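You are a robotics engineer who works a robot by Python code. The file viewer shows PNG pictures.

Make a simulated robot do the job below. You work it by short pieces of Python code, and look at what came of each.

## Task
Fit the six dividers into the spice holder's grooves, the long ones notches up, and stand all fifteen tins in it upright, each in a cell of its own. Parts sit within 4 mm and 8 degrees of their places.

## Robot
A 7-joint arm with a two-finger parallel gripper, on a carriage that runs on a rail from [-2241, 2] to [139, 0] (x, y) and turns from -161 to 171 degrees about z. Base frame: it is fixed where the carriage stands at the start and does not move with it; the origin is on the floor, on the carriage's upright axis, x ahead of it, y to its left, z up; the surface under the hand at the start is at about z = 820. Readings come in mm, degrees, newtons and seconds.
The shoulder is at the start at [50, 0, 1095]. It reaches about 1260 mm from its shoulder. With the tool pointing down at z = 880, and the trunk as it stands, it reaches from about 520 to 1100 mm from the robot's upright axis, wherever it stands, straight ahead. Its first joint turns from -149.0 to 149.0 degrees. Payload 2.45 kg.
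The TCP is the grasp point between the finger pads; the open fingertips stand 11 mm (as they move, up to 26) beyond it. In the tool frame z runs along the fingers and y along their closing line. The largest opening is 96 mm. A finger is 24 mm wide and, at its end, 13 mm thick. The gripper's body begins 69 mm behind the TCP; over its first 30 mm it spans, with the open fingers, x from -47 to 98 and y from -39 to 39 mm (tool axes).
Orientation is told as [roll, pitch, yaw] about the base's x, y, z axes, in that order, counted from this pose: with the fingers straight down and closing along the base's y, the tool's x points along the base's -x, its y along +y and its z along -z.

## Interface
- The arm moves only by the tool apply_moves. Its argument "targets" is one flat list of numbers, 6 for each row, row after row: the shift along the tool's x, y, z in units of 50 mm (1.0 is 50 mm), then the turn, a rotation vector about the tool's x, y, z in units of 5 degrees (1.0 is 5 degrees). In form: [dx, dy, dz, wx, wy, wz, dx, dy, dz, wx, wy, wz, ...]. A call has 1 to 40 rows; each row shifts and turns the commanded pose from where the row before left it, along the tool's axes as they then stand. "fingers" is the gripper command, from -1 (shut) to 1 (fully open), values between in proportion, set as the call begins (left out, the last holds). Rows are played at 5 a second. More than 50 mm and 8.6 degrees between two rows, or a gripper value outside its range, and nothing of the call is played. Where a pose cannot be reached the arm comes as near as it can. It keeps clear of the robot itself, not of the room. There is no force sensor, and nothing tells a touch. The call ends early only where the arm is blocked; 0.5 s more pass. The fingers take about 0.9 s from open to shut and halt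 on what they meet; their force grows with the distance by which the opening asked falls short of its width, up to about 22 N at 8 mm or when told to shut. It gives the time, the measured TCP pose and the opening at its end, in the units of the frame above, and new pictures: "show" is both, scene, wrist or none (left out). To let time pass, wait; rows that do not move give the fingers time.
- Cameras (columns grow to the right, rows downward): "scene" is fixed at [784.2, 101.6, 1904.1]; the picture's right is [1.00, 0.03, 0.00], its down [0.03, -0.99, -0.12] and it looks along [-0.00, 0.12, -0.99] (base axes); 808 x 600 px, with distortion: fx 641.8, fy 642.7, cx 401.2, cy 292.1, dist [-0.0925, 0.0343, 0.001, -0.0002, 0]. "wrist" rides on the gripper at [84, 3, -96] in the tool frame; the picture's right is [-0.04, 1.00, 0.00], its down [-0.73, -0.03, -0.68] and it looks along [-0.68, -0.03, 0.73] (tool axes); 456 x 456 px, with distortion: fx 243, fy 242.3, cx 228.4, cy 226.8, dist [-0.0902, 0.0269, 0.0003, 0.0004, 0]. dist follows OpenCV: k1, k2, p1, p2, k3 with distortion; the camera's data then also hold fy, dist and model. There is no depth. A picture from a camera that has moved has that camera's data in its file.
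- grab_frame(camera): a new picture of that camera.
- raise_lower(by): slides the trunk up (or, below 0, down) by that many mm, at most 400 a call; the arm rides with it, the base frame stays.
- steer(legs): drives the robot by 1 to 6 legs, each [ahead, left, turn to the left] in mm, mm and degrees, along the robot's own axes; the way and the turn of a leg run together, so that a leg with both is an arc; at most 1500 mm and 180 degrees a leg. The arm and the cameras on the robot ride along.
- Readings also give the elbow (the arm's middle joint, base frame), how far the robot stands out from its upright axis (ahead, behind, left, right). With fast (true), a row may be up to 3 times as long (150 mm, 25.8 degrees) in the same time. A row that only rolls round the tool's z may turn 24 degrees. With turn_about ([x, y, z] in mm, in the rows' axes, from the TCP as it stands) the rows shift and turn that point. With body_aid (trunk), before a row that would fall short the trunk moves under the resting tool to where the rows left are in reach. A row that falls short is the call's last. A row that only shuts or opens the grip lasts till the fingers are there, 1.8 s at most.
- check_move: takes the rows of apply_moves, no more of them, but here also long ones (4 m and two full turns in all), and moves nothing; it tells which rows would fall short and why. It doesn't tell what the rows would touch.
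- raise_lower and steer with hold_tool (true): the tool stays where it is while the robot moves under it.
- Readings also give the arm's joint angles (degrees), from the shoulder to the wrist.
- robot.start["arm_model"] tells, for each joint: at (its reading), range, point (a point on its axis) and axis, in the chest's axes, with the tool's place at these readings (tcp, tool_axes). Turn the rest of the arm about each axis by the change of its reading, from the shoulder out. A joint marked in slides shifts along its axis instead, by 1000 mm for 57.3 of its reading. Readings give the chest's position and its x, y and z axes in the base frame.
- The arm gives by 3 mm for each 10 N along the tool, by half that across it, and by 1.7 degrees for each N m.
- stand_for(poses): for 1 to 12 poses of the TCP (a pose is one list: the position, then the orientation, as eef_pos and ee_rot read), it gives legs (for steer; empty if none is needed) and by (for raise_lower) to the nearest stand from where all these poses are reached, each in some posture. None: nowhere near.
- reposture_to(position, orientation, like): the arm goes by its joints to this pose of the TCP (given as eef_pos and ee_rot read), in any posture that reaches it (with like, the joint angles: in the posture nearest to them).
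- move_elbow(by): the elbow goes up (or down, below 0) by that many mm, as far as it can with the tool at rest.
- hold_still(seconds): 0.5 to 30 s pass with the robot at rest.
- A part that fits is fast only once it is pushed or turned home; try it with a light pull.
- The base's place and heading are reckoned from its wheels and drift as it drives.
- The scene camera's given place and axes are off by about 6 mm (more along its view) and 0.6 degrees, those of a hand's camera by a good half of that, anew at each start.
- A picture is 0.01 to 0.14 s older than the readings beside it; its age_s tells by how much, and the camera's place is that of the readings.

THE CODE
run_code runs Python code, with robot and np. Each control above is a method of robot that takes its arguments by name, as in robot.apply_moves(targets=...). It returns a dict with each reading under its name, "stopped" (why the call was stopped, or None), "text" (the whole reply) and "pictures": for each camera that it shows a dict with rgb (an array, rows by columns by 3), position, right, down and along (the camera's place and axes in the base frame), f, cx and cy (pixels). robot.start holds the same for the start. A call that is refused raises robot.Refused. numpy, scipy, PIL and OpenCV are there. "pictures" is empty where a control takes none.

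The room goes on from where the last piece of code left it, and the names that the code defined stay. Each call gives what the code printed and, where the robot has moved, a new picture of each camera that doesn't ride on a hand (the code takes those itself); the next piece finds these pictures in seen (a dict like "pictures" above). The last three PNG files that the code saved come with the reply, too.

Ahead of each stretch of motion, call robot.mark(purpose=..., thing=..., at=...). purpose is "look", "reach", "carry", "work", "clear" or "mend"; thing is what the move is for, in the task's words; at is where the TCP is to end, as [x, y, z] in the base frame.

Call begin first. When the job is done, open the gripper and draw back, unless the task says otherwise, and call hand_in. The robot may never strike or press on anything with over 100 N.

Request:
begin()

```text
The code runs in /workdir/runs/start0.
clock: 0.0
eef_pos: [563.5, 456.2, 1142.4]
ee_rot: [-0.1, -0.1, 0.0]
finger_gap: 96.2
joint angles: [-41.6, 111.0, 9.5, 6.4, 0.0, -111.0, 41.6]
elbow: [494.3, 394.4, 1324.1]
trunk travel left (down, up): [-600.0, 110.0]
robot x, y, heading: [-3.6, -0.6, -0.2]
stands out: [616.0, 2451.0, 526.0, 219.0]
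chest position: [0.7, 0.2, 1095.1]
chest axes: [[1.0, 0.0, 0.0], [0.0, 1.0, 0.0], [0.0, 0.0, 1.0]]
at 0 s; pictures: scene
```

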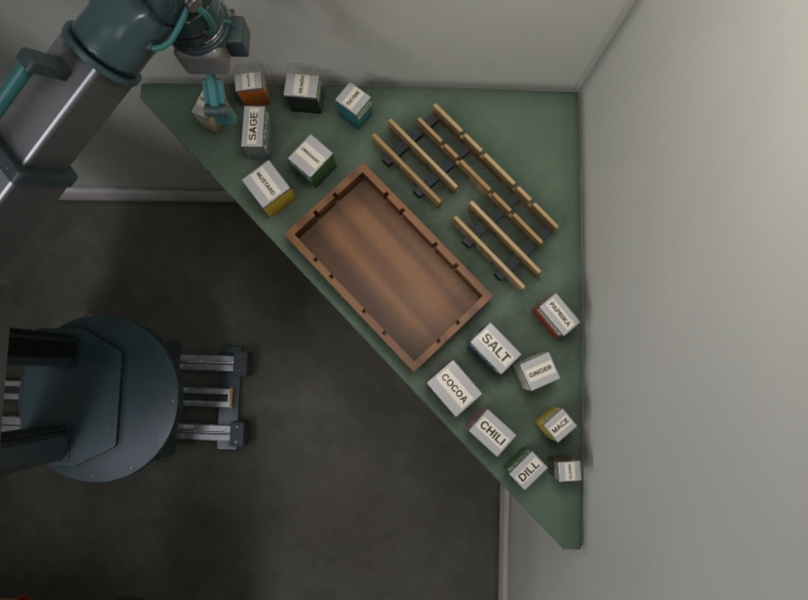

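```python
import pprint, cv2
from PIL import Image
for k,v in robot.start.items():
    if k!='pictures': print(k, v)
for c,p in robot.start['pictures'].items():
    print(c,{k:(v if k!='rgb' else v.shape) for k,v in p.items()})
r=robot.grab_frame(camera='scene'); S0=r['pictures']['scene']
r=robot.grab_frame(camera='wrist'); W0=r['pictures']['wrist']
print({k:(v if k!='rgb' else v.shape) for k,v in W0.items()})
Image.fromarray(W0['rgb']).resize((912,912),Image.LANCZOS).save('w0.png')
Image.fromarray(S0['rgb'][50:400,260:610]).resize((1400,1400),Image.LANCZOS).save('s0.png')
```

```text
stopped None
text clock: 0.0
eef_pos: [563.5, 456.2, 1142.4]
ee_rot: [-0.1, -0.1, 0.0]
finger_gap: 96.2
joint angles: [-41.6, 111.0, 9.5, 6.4, 0.0, -111.0, 41.6]
elbow: [494.3, 394.4, 1324.1]
trunk travel left (down, up): [-600.0, 110.0]
robot x, y, heading: [-3.6, -0.6, -0.2]
stands out: [616.0, 2451.0, 526.0, 219.0]
chest position: [0.7, 0.2, 1095.1]
chest axes: [[1.0, 0.0, 0.0], [0.0, 1.0, 0.0], [0.0, 0.0, 1.0]]
clock 0.0
eef_pos [563.5, 456.2, 1142.4]
ee_rot [-0.1, -0.1, 0.0]
finger_gap 96.2
joint angles [-41.6, 111.0, 9.5, 6.4, 0.0, -111.0, 41.6]
elbow [494.3, 394.4, 1324.1]
trunk travel left (down, up) [-600.0, 110.0]
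robot x, y, heading [-3.6, -0.6, -0.2]
stands out [616.0, 2451.0, 526.0, 219.0]
chest position [0.7, 0.2, 1095.1]
chest axes [[1.0, 0.0, 0.0], [0.0, 1.0, 0.0], [0.0, 0.0, 1.0]]
arm_model {'at': [-41.6, 110.98, 9.47, 6.36, -0.01, -110.98, 41.6], 'range': [[-147.0, 147.0], [38.0, 138.0], [0.0, 17.0], [0.0, 17.0], [-164.0, 164.0], [-115.0, 115.0], [-172.0, 172.0]], 'point': [[50.0, 0.0, -130.0], [50.0, 0.0, 0.0], [402.8, 313.2, 180.9], [494.2, 394.4, 227.8], [494.2, 394.4, 227.8], [564.1, 456.4, 263.6], [564.1, 456.4, 198.6]], 'axis': [[0.0, 0.0, -1.0], [0.6639, -0.7478, 0.0], [0.6982, 0.6199, 0.358], [0.6982, 0.6199, 0.358], [0.6982, 0.6199, 0.358], [0.6639, -0.7478, 0.0001], [0.0001, 0.0, -1.0]], 'slides': [False, False, True, True, False, False, False], 'tcp': [564.1, 456.4, 47.0], 'tool_axes': [[-1.0, 0.0001, -0.0001], [0.0001, 1.0, 0.0], [0.0001, 0.0, -1.0]]}
scene {'position': array([ 784.2,  101.6, 1904.1]), 'right': array([0.9996, 0.0282, 0.    ]), 'down': array([ 0.028 , -0.9921, -0.1222]), 'along': array([-0.0034,  0.1222, -0.9925]), 'f': 641.8, 'cx': 401.2, 'cy': 292.1, 'fy': 642.7, 'dist': array([-0.0925,  0.0343,  0.001 , -0.0002,  0.    ]), 'model': 'radial', 'age_s': 0.038, 'rgb': (600, 808, 3)}
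wrist {'position': array([ 481.2,  459.7, 1237.7]), 'right': array([ 3.960e-02,  9.992e-01, -9.000e-04]), 'down': array([ 0.7344, -0.0285,  0.6781]), 'along': array([ 0.6775, -0.0276, -0.735 ]), 'f': 243.0, 'cx': 228.4, 'cy': 226.8, 'fy': 242.3, 'dist': array([-0.0902,  0.0269,  0.0003,  0.0004,  0.    ]), 'model': 'radial', 'age_s': 0.039, 'rgb': (456, 456, 3)}
{'position': array([ 481.2,  459.7, 1237.7]), 'right': array([ 3.960e-02,  9.992e-01, -9.000e-04]), 'down': array([ 0.7344, -0.0285,  0.6781]), 'along': array([ 0.6775, -0.0276, -0.735 ]), 'f': 243.0, 'cx': 228.4, 'cy': 226.8, 'fy': 242.3, 'dist': array([-0.0902,  0.0269,  0.0003,  0.0004,  0.    ]), 'model': 'radial', 'age_s': 0.039, 'rgb': (456, 456, 3)}
at 0 s; pictures: w0.png, s0.png
```

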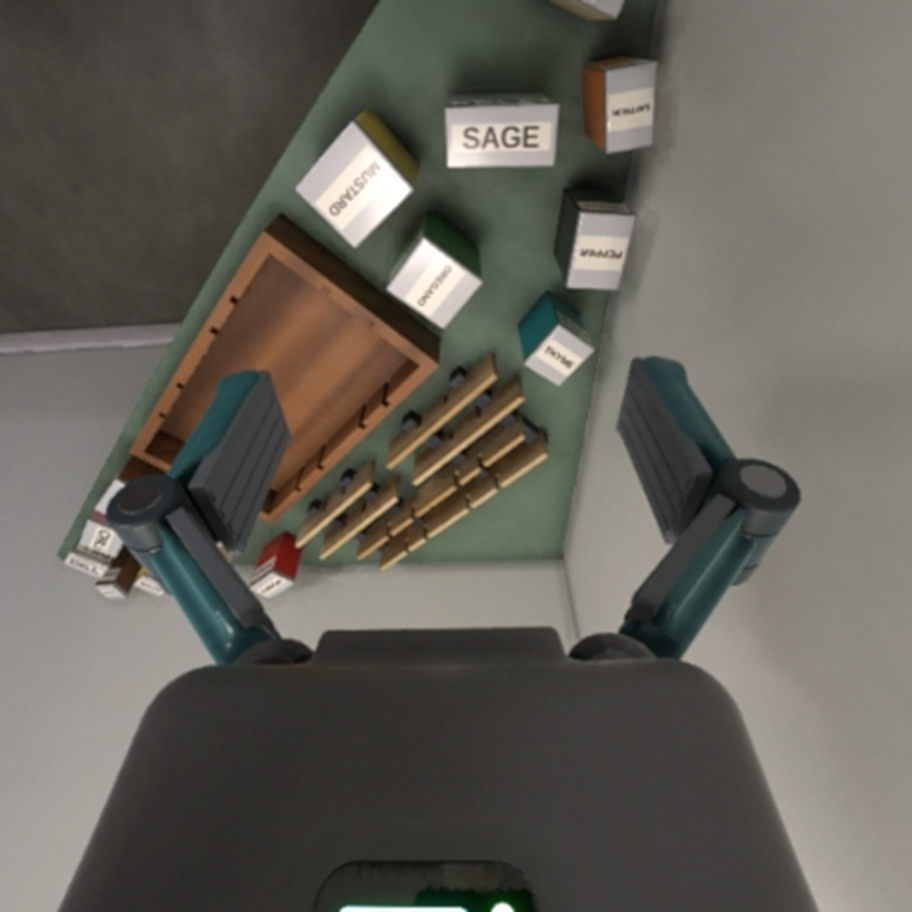

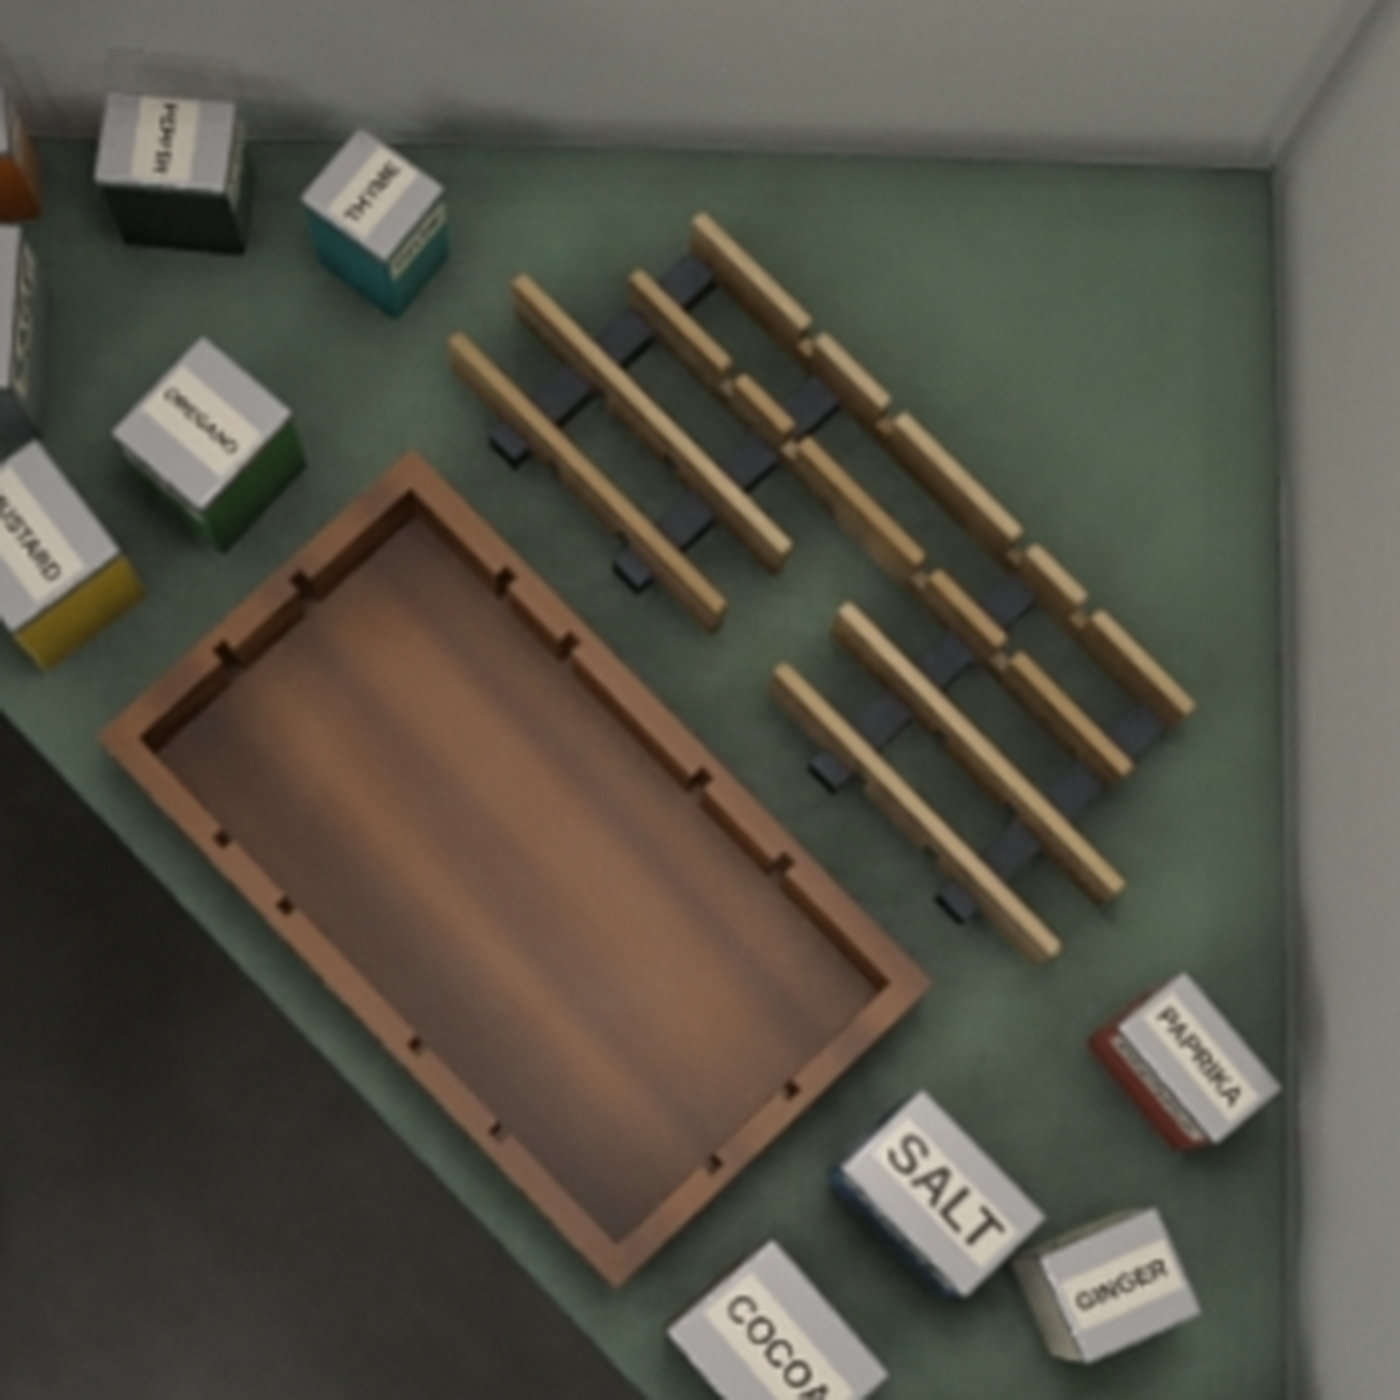

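```python
from scipy.spatial.transform import Rotation as Rot
from scipy.optimize import least_squares
np.set_printoptions(precision=2,suppress=True,linewidth=160)
def camR(c):
    R=np.array([c['right'],c['down'],c['along']],float)
    u,s,vt=np.linalg.svd(R); return u@vt
def Kof(c): return np.array([[c['f'],0,c['cx']],[0,c['fy'],c['cy']],[0,0,1.]])
def proj(c,P):
    P=np.atleast_2d(np.array(P,float)); X=(P-c['position'])@camR(c).T
    x=X[:,0]/X[:,2]; y=X[:,1]/X[:,2]; k1,k2,p1,p2,k3=c['dist']; r2=x*x+y*y
    f=1+k1*r2+k2*r2*r2+k3*r2**3
    xd=x*f+2*p1*x*y+p2*(r2+2*x*x); yd=y*f+p1*(r2+2*y*y)+2*p2*x*y
    return np.c_[c['f']*xd+c['cx'],c['fy']*yd+c['cy']]
def ray(c,uv):
    uv=np.atleast_2d(np.array(uv,float))
    n=cv2.undistortPointsIter(uv.reshape(-1,1,2),Kof(c),np.array(c['dist'],float),None,None,(3,100,1e-10)).reshape(-1,2)
    d=np.c_[n,np.ones(len(n))]@camR(c); return d/np.linalg.norm(d,axis=1)[:,None]
def unproj(c,uv,z):
    d=ray(c,uv); t=(z-c['position'][2])/d[:,2]; return c['position']+d*t[:,None]
def crop(c,x0,y0,x1,y1,s,name,grid=True,pts=None,lines=None,gain=1.0,step=10):
    img=c['rgb'] if isinstance(c,dict) else c
    M=np.array([[s,0,-s*x0],[0,s,-s*y0]],float)   # pixel centres: u -> (u-x0)*s
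    im=cv2.warpAffine(np.clip(img.astype(np.float32)*gain,0,255),M,(int((x1-x0)*s),int((y1-y0)*s)),flags=cv2.INTER_CUBIC)
    im=np.ascontiguousarray(np.clip(im,0,255).astype(np.uint8))
    if grid:
        for x in range(int(np.ceil(x0/step))*step,int(x1),step):
            cv2.line(im,(int((x-x0)*s),0),(int((x-x0)*s),8),(255,255,0),1); cv2.putText(im,str(x),(int((x-x0)*s)-10,20),0,0.35,(255,255,0),1)
        for y in range(int(np.ceil(y0/step))*step,int(y1),step):
            cv2.line(im,(0,int((y-y0)*s)),(8,int((y-y0)*s)),(255,255,0),1); cv2.putText(im,str(y),(10,int((y-y0)*s)+4),0,0.35,(255,255,0),1)
    if pts is not None:
        for p in pts: cv2.circle(im,(int(round((p[0]-x0)*s)),int(round((p[1]-y0)*s))),2,(255,0,0),-1)
    if lines is not None:
        for l in lines:
            q=np.round((np.array(l)-[x0,y0])*s*16).astype(np.int32); cv2.polylines(im,[q],False,(0,255,255),1,cv2.LINE_AA,4)
    if name: Image.fromarray(im).save(name)
    return im
def avg(cam,n=8):
    fr=[robot.grab_frame(camera=cam)['pictures'][cam] for i in range(n)]
    c=dict(fr[-1]); c['rgb']=np.mean([f['rgb'].astype(np.float32) for f in fr],0); 
    c['sd']=np.std([f['rgb'].astype(np.float32) for f in fr],0).mean()
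    return c
S0=avg('scene',6); W0=avg('wrist',6); print(S0['sd'],W0['sd'])
crop(S0,180,50,390,230,6,'a.png',gain=1.3); crop(S0,415,280,595,500,6,'b.png',gain=1.3); crop(W0,130,0,340,300,4.5,'c.png',gain=1.2)
print(robot.hold_still.__doc__)
```

```text
0.6631695 3.474453
None
at 0 s; pictures: a.png, b.png, c.png
```

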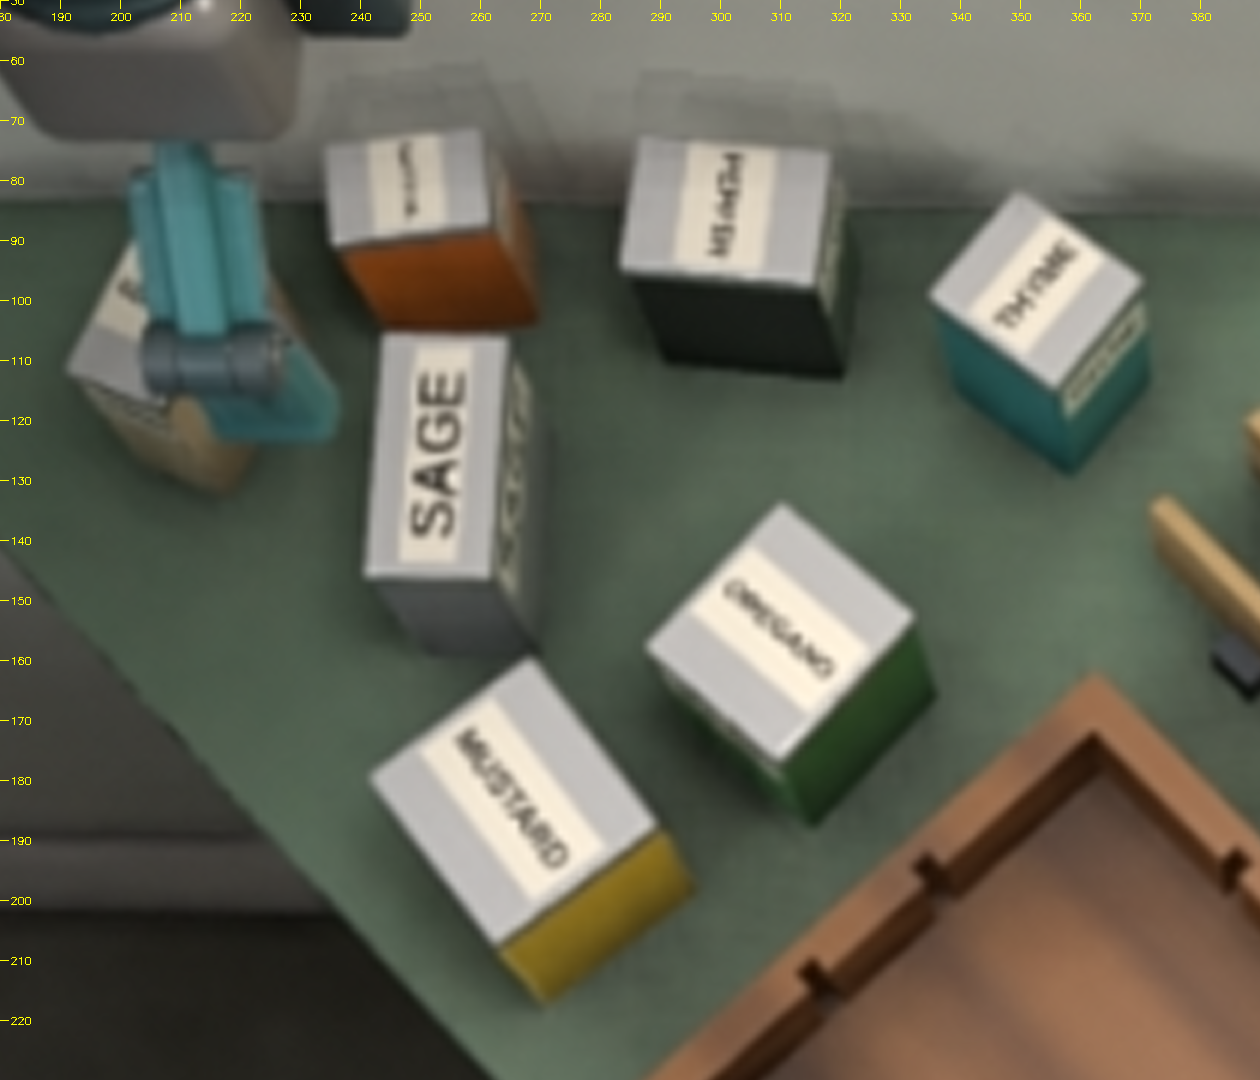

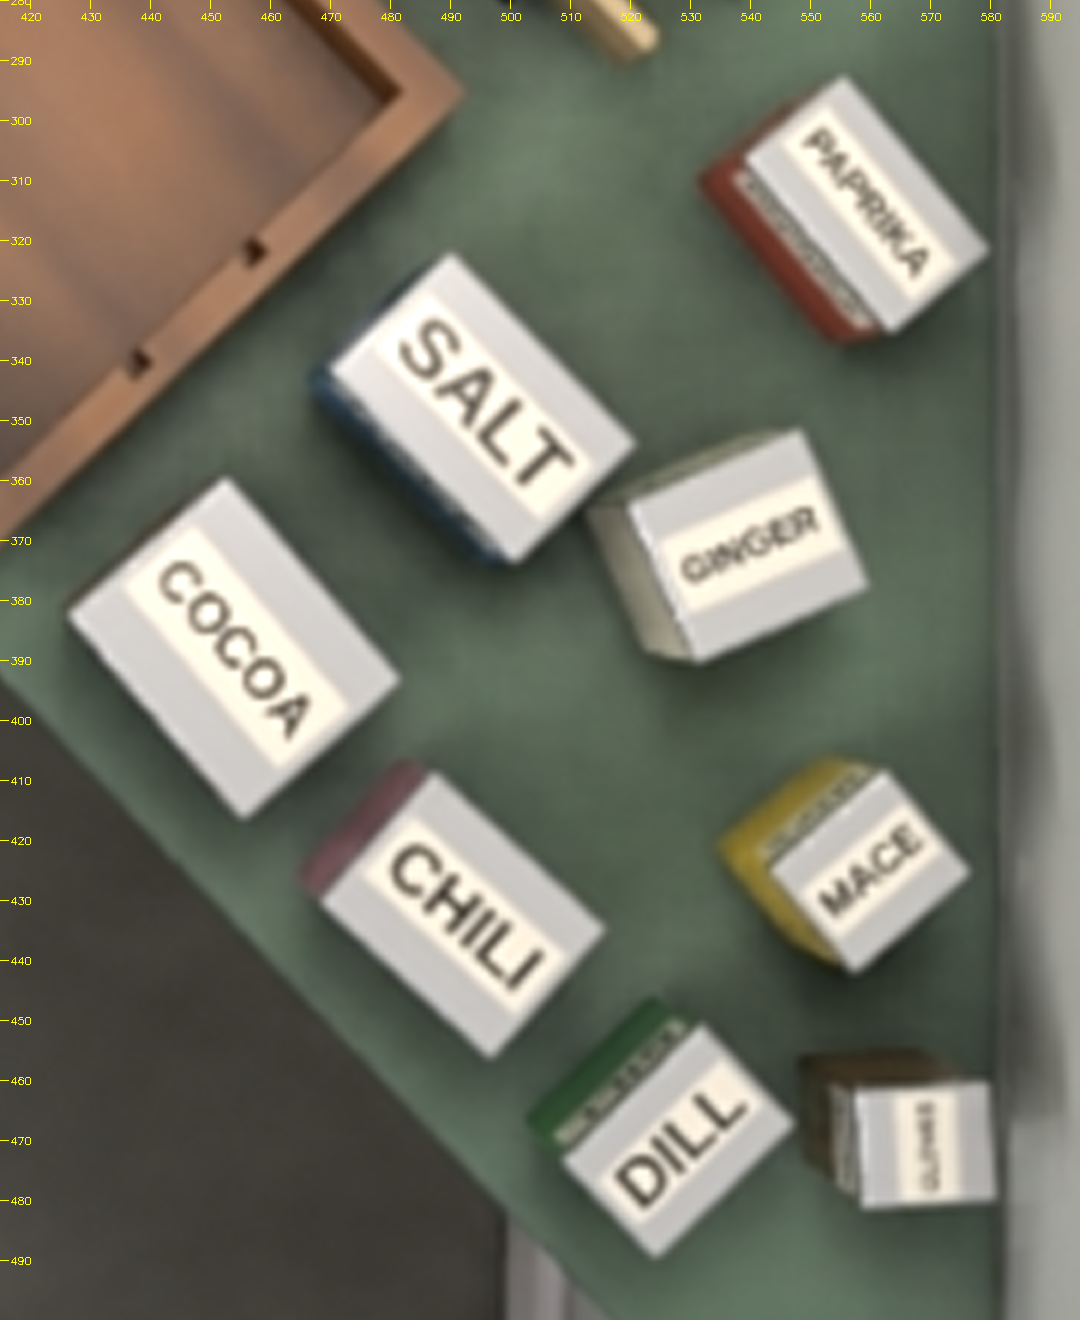

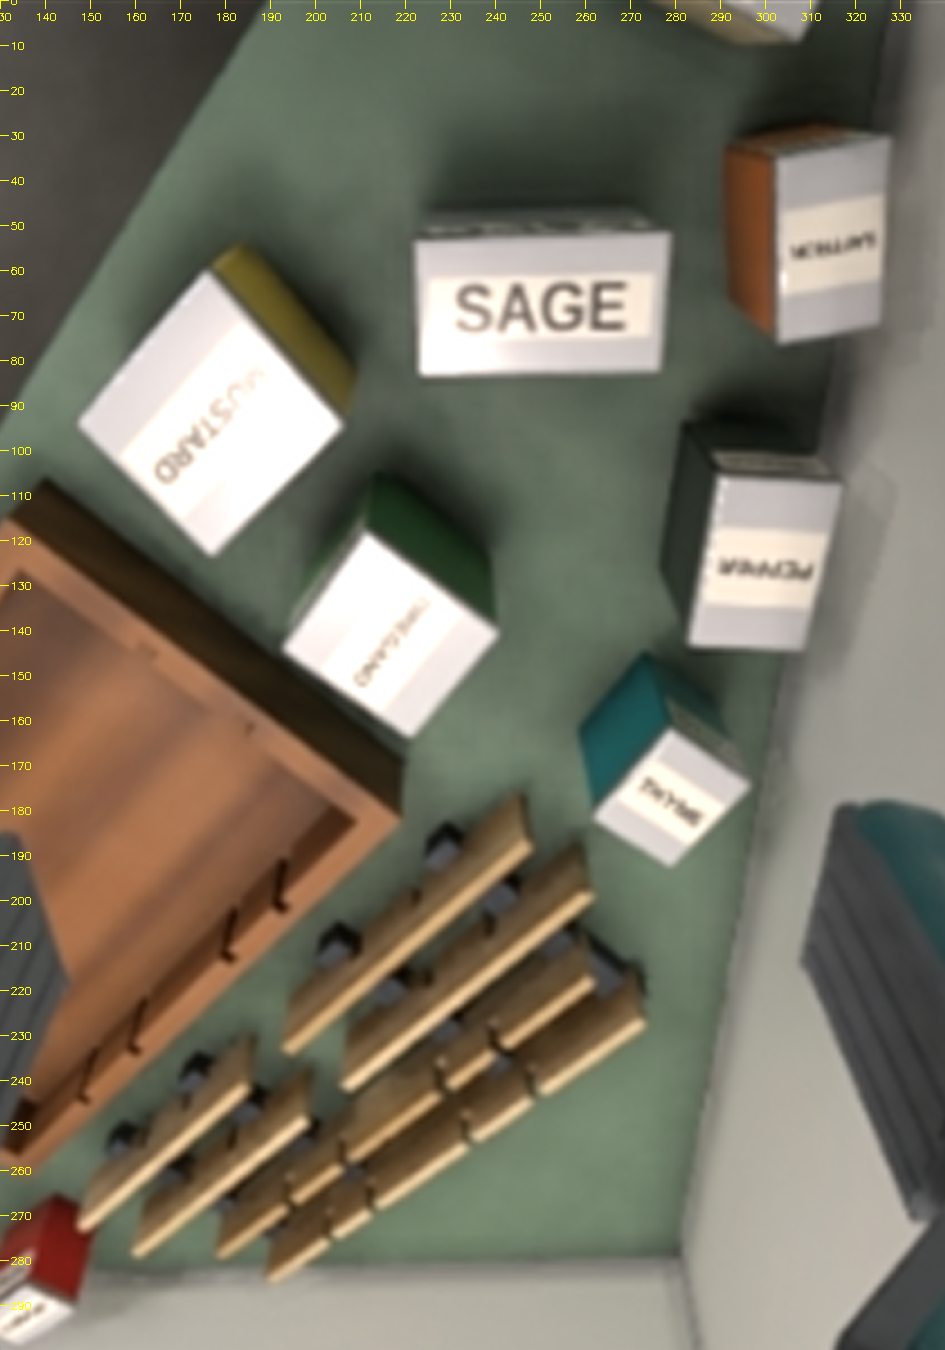

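```python
def A(p): return np.array(p,float)/6+[180,50]
def B(p): return np.array(p,float)/6+[415,280]
def Cw(p): return np.array(p,float)/4.5+[130,0]
def S4(p): return (np.array(p,float)+.5)/4-.5+[260,50]
# top corners (clockwise in picture), bottom corners {index:pt}
clk={
'SAFFRON':(A([(325,147),(478,129),(493,225),(333,247)]),{2:A((540,322))}),
'PEPPER':(A([(638,136),(831,150),(815,285),(620,269)]),{3:A((667,362)),2:A((843,379))}),
'THYME':(A([(1019,191),(1144,281),(1056,389),(929,294)]),{2:A((1072,474)),1:A((1152,378)),3:A((954,390))}),
'SAGE':(A([(383,334),(510,336),(495,577),(363,576)]),{3:A((420,650))}),
'OREGANO':(A([(783,502),(916,616),(779,763),(645,647)]),{2:A((812,828)),1:A((938,690))}),
'MUSTARD':(A([(531,657),(661,829),(497,948),(368,776)]),{2:A((541,1006)),1:A((696,886))}),
'PAPRIKA':(B([(843,75),(991,248),(892,334),(743,159)]),{3:B((697,182)),2:B((838,345))}),
'SALT':(B([(451,252),(637,443),(515,564),(327,371)]),{3:B((308,380))}),
'GINGER':(B([(627,506),(800,428),(870,585),(698,662)]),{0:B((585,510)),3:B((648,652))}),
'COCOA':(B([(226,477),(401,679),(243,820),(66,614)]),{}),
'CHILI':(B([(433,770),(606,929),(492,1059),(320,900)]),{3:B((300,880)),0:B((406,758))}),
'MACE':(B([(884,769),(971,872),(855,973),(768,868)]),{3:B((717,845)),0:B((826,755))}),
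'DILL':(B([(703,1023),(795,1124),(656,1258),(562,1158)]),{3:B((525,1118)),0:B((655,995))}),
'CLOVES':(B([(855,1087),(989,1081),(997,1200),(862,1208)]),{0:B((797,1053))}),
}
wclk={'MUSTARD':Cw([(209,269),(344,425),(213,557),(77,423)]),'SAGE':Cw([(414,240),(671,231),(661,372),(420,376)]),'SAFFRON':Cw([(775,152),(891,135),(880,324),(777,343)]),
'PEPPER':Cw([(718,474),(842,484),(804,651),(688,646)]),'OREGANO':Cw([(367,532),(500,633),(411,739),(282,648)]),'THYME':Cw([(673,728),(752,786),(670,867),(593,818)])}
def tri(c1,u1,c2,u2):
    d1=ray(c1,u1)[0]; d2=ray(c2,u2)[0]
    t=np.linalg.lstsq(np.c_[d1,-d2],c2['position']-c1['position'],rcond=None)[0]
    a=c1['position']+t[0]*d1; b=c2['position']+t[1]*d2
    return (a+b)/2,np.linalg.norm(a-b)
for n,(top,bot) in clk.items():
    hs=[]
    for i,b in bot.items():
        Pb=unproj(S0,b,820)[0]
        f=lambda h: (proj(S0,Pb+[0,0,h[0]])[0]-top[i])
        hs.append(least_squares(f,[70]).x[0])
    h=np.mean(hs) if hs else 75
    P=unproj(S0,top,820+h); d=np.linalg.norm(P-np.roll(P,-1,0),axis=1)
    print(n,np.round(hs,1),P.mean(0),d)
    if n in wclk:
        for i in range(4):
            best=min([tri(S0,top[i],W0,w) +(j,) for j,w in enumerate(wclk[n])],key=lambda x:x[1]+abs(x[0][2]-895)*0.3)
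            print('    ',best)
ho=S4([(413,450),(931,985),(616,1288),(100,738)]); hi=S4([(410,490),(888,984),(617,1243),(142,740)])
print(tri(S0,ho[0],W0,Cw((401,819))),tri(S0,hi[0],W0,Cw((357,820))))
for q in (ho,hi):
    P=unproj(S0,q,860); print(P,np.linalg.norm(P-np.roll(P,-1,0),axis=1))
print(unproj(S0,[(141,85),(579,93),(581,548),(562,548)],820))
```

```text
SAFFRON [66.7] [511.33 578.61 886.7 ] [43.71 29.54 45.56 30.43]
     (array([497.12, 566.31, 926.47]), np.float64(9.722125735204788), 1)
     (array([537.27, 574.88, 919.19]), np.float64(10.72645646181696), 2)
     (array([538.33, 572.93, 889.89]), np.float64(12.978519499538963), 2)
     (array([494.25, 566.28, 890.02]), np.float64(14.620625070499395), 1)
PEPPER [67.3 66.3] [602.07 573.13 886.84] [54.92 40.57 55.2  40.1 ]
     (array([579.86, 575.88, 911.84]), np.float64(12.823874030774958), 1)
     (array([632.74, 574.94, 907.11]), np.float64(12.849535597767996), 2)
     (array([629.99, 536.19, 907.8 ]), np.float64(11.067865166662285), 3)
     (array([576.69, 538.48, 911.62]), np.float64(10.616900123781189), 0)
THYME [63.9 68.2 68.5] [690.49 551.49 886.88] [44.46 39.98 45.62 39.35]
     (array([684.7 , 566.22, 902.85]), np.float64(12.423025022123259), 1)
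     (array([719.71, 540.9 , 901.79]), np.float64(13.04900476042859), 2)
     (array([696.62, 509.83, 902.49]), np.float64(11.131224676834222), 3)
     (array([660.88, 535.36, 904.09]), np.float64(11.96910865674308), 0)
SAGE [64.8] [524.98 499.87 884.83] [35.97 70.67 36.97 71.08]
     (array([515.58, 516.19, 922.49]), np.float64(6.944158736656061), 1)
     (array([548.63, 518.09, 916.02]), np.float64(8.330287837382881), 2)
     (array([548.02, 452.76, 911.96]), np.float64(5.610735704221866), 3)
     (array([514.7 , 451.7 , 917.94]), np.float64(2.1292033067255676), 0)
OREGANO [64.2 64.1] [623.57 450.77 884.16] [50.15 55.84 50.48 55.93]
     (array([623.98, 475.39, 907.37]), np.float64(8.750517148907509), 1)
     (array([661.23, 445.09, 904.79]), np.float64(8.434981283796013), 2)
     (array([626.5 , 404.62, 904.73]), np.float64(5.698626839037674), 3)
     (array([589.59, 434.88, 909.44]), np.float64(5.147173060099738), 0)
MUSTARD [63.9 59. ] [551.91 401.34 881.46] [62.05 55.41 61.68 55.66]
     (array([559.32, 430.93, 911.76]), np.float64(4.861538626064142), 1)
     (array([596.02, 386.63, 904.33]), np.float64(3.7306770960514144), 2)
     (array([554.74, 353.71, 905.18]), np.float64(0.9930518792248676), 3)
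     (array([518.63, 398.54, 911.86]), np.float64(0.7952399211290767), 0)
PAPRIKA [62.2 60.8] [1036.18  199.38  881.52] [60.64 35.83 60.99 35.82]
SALT [51.4] [934.65 142.83 871.38] [71.14 46.3  71.59 46.51]
GINGER [64.7 70.2] [1003.29  107.79  887.47] [50.72 44.9  50.2  44.6 ]
COCOA [] [867.27  77.98 895.  ] [69.11 54.91 69.94 54.87]
CHILI [56.8 56.9] [930.52   9.32 876.87] [61.53 45.36 61.11 45.29]
MACE [66.7 65.6] [1036.14   23.78  886.12] [35.08 40.59 35.34 40.3 ]
DILL [66.  65.5] [986.77 -46.82 885.72] [35.33 50.17 35.37 50.79]
CLOVES [67.4] [1051.19  -46.27  887.37] [35.4  30.59 35.61 31.04]
(array([708.88, 438.33, 879.39]), np.float64(9.38131946006763)) (array([708.28, 421.26, 879.85]), np.float64(8.954162048770442))
[[709.68 449.1  860.  ]
 [930.34 228.14 860.  ]
 [804.33 101.43 860.  ]
 [583.96 321.73 860.  ]] [312.28 178.71 311.6  178.97]
[[709.08 431.56 860.  ]
 [912.65 228.05 860.  ]
 [804.26 119.52 860.  ]
 [601.56 321.32 860.  ]] [287.85 153.39 286.02 153.99]
[[ 297.15  600.59  820.  ]
 [1090.19  604.67  820.  ]
 [1089.79 -181.99  820.  ]
 [1058.02 -182.36  820.  ]]
at 0 s; pictures: none, as the robot has not moved
```

```python
S0=avg('scene',10); W0=avg('wrist',30)
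crop(S0,365,95,485,215,10,'a.png',gain=1.5); crop(S0,445,180,565,300,10,'b.png',gain=1.5); crop(W0,140,165,285,295,9,'c.png',gain=1.4)
```

```text
at 0 s; pictures: a.png, b.png, c.png
```

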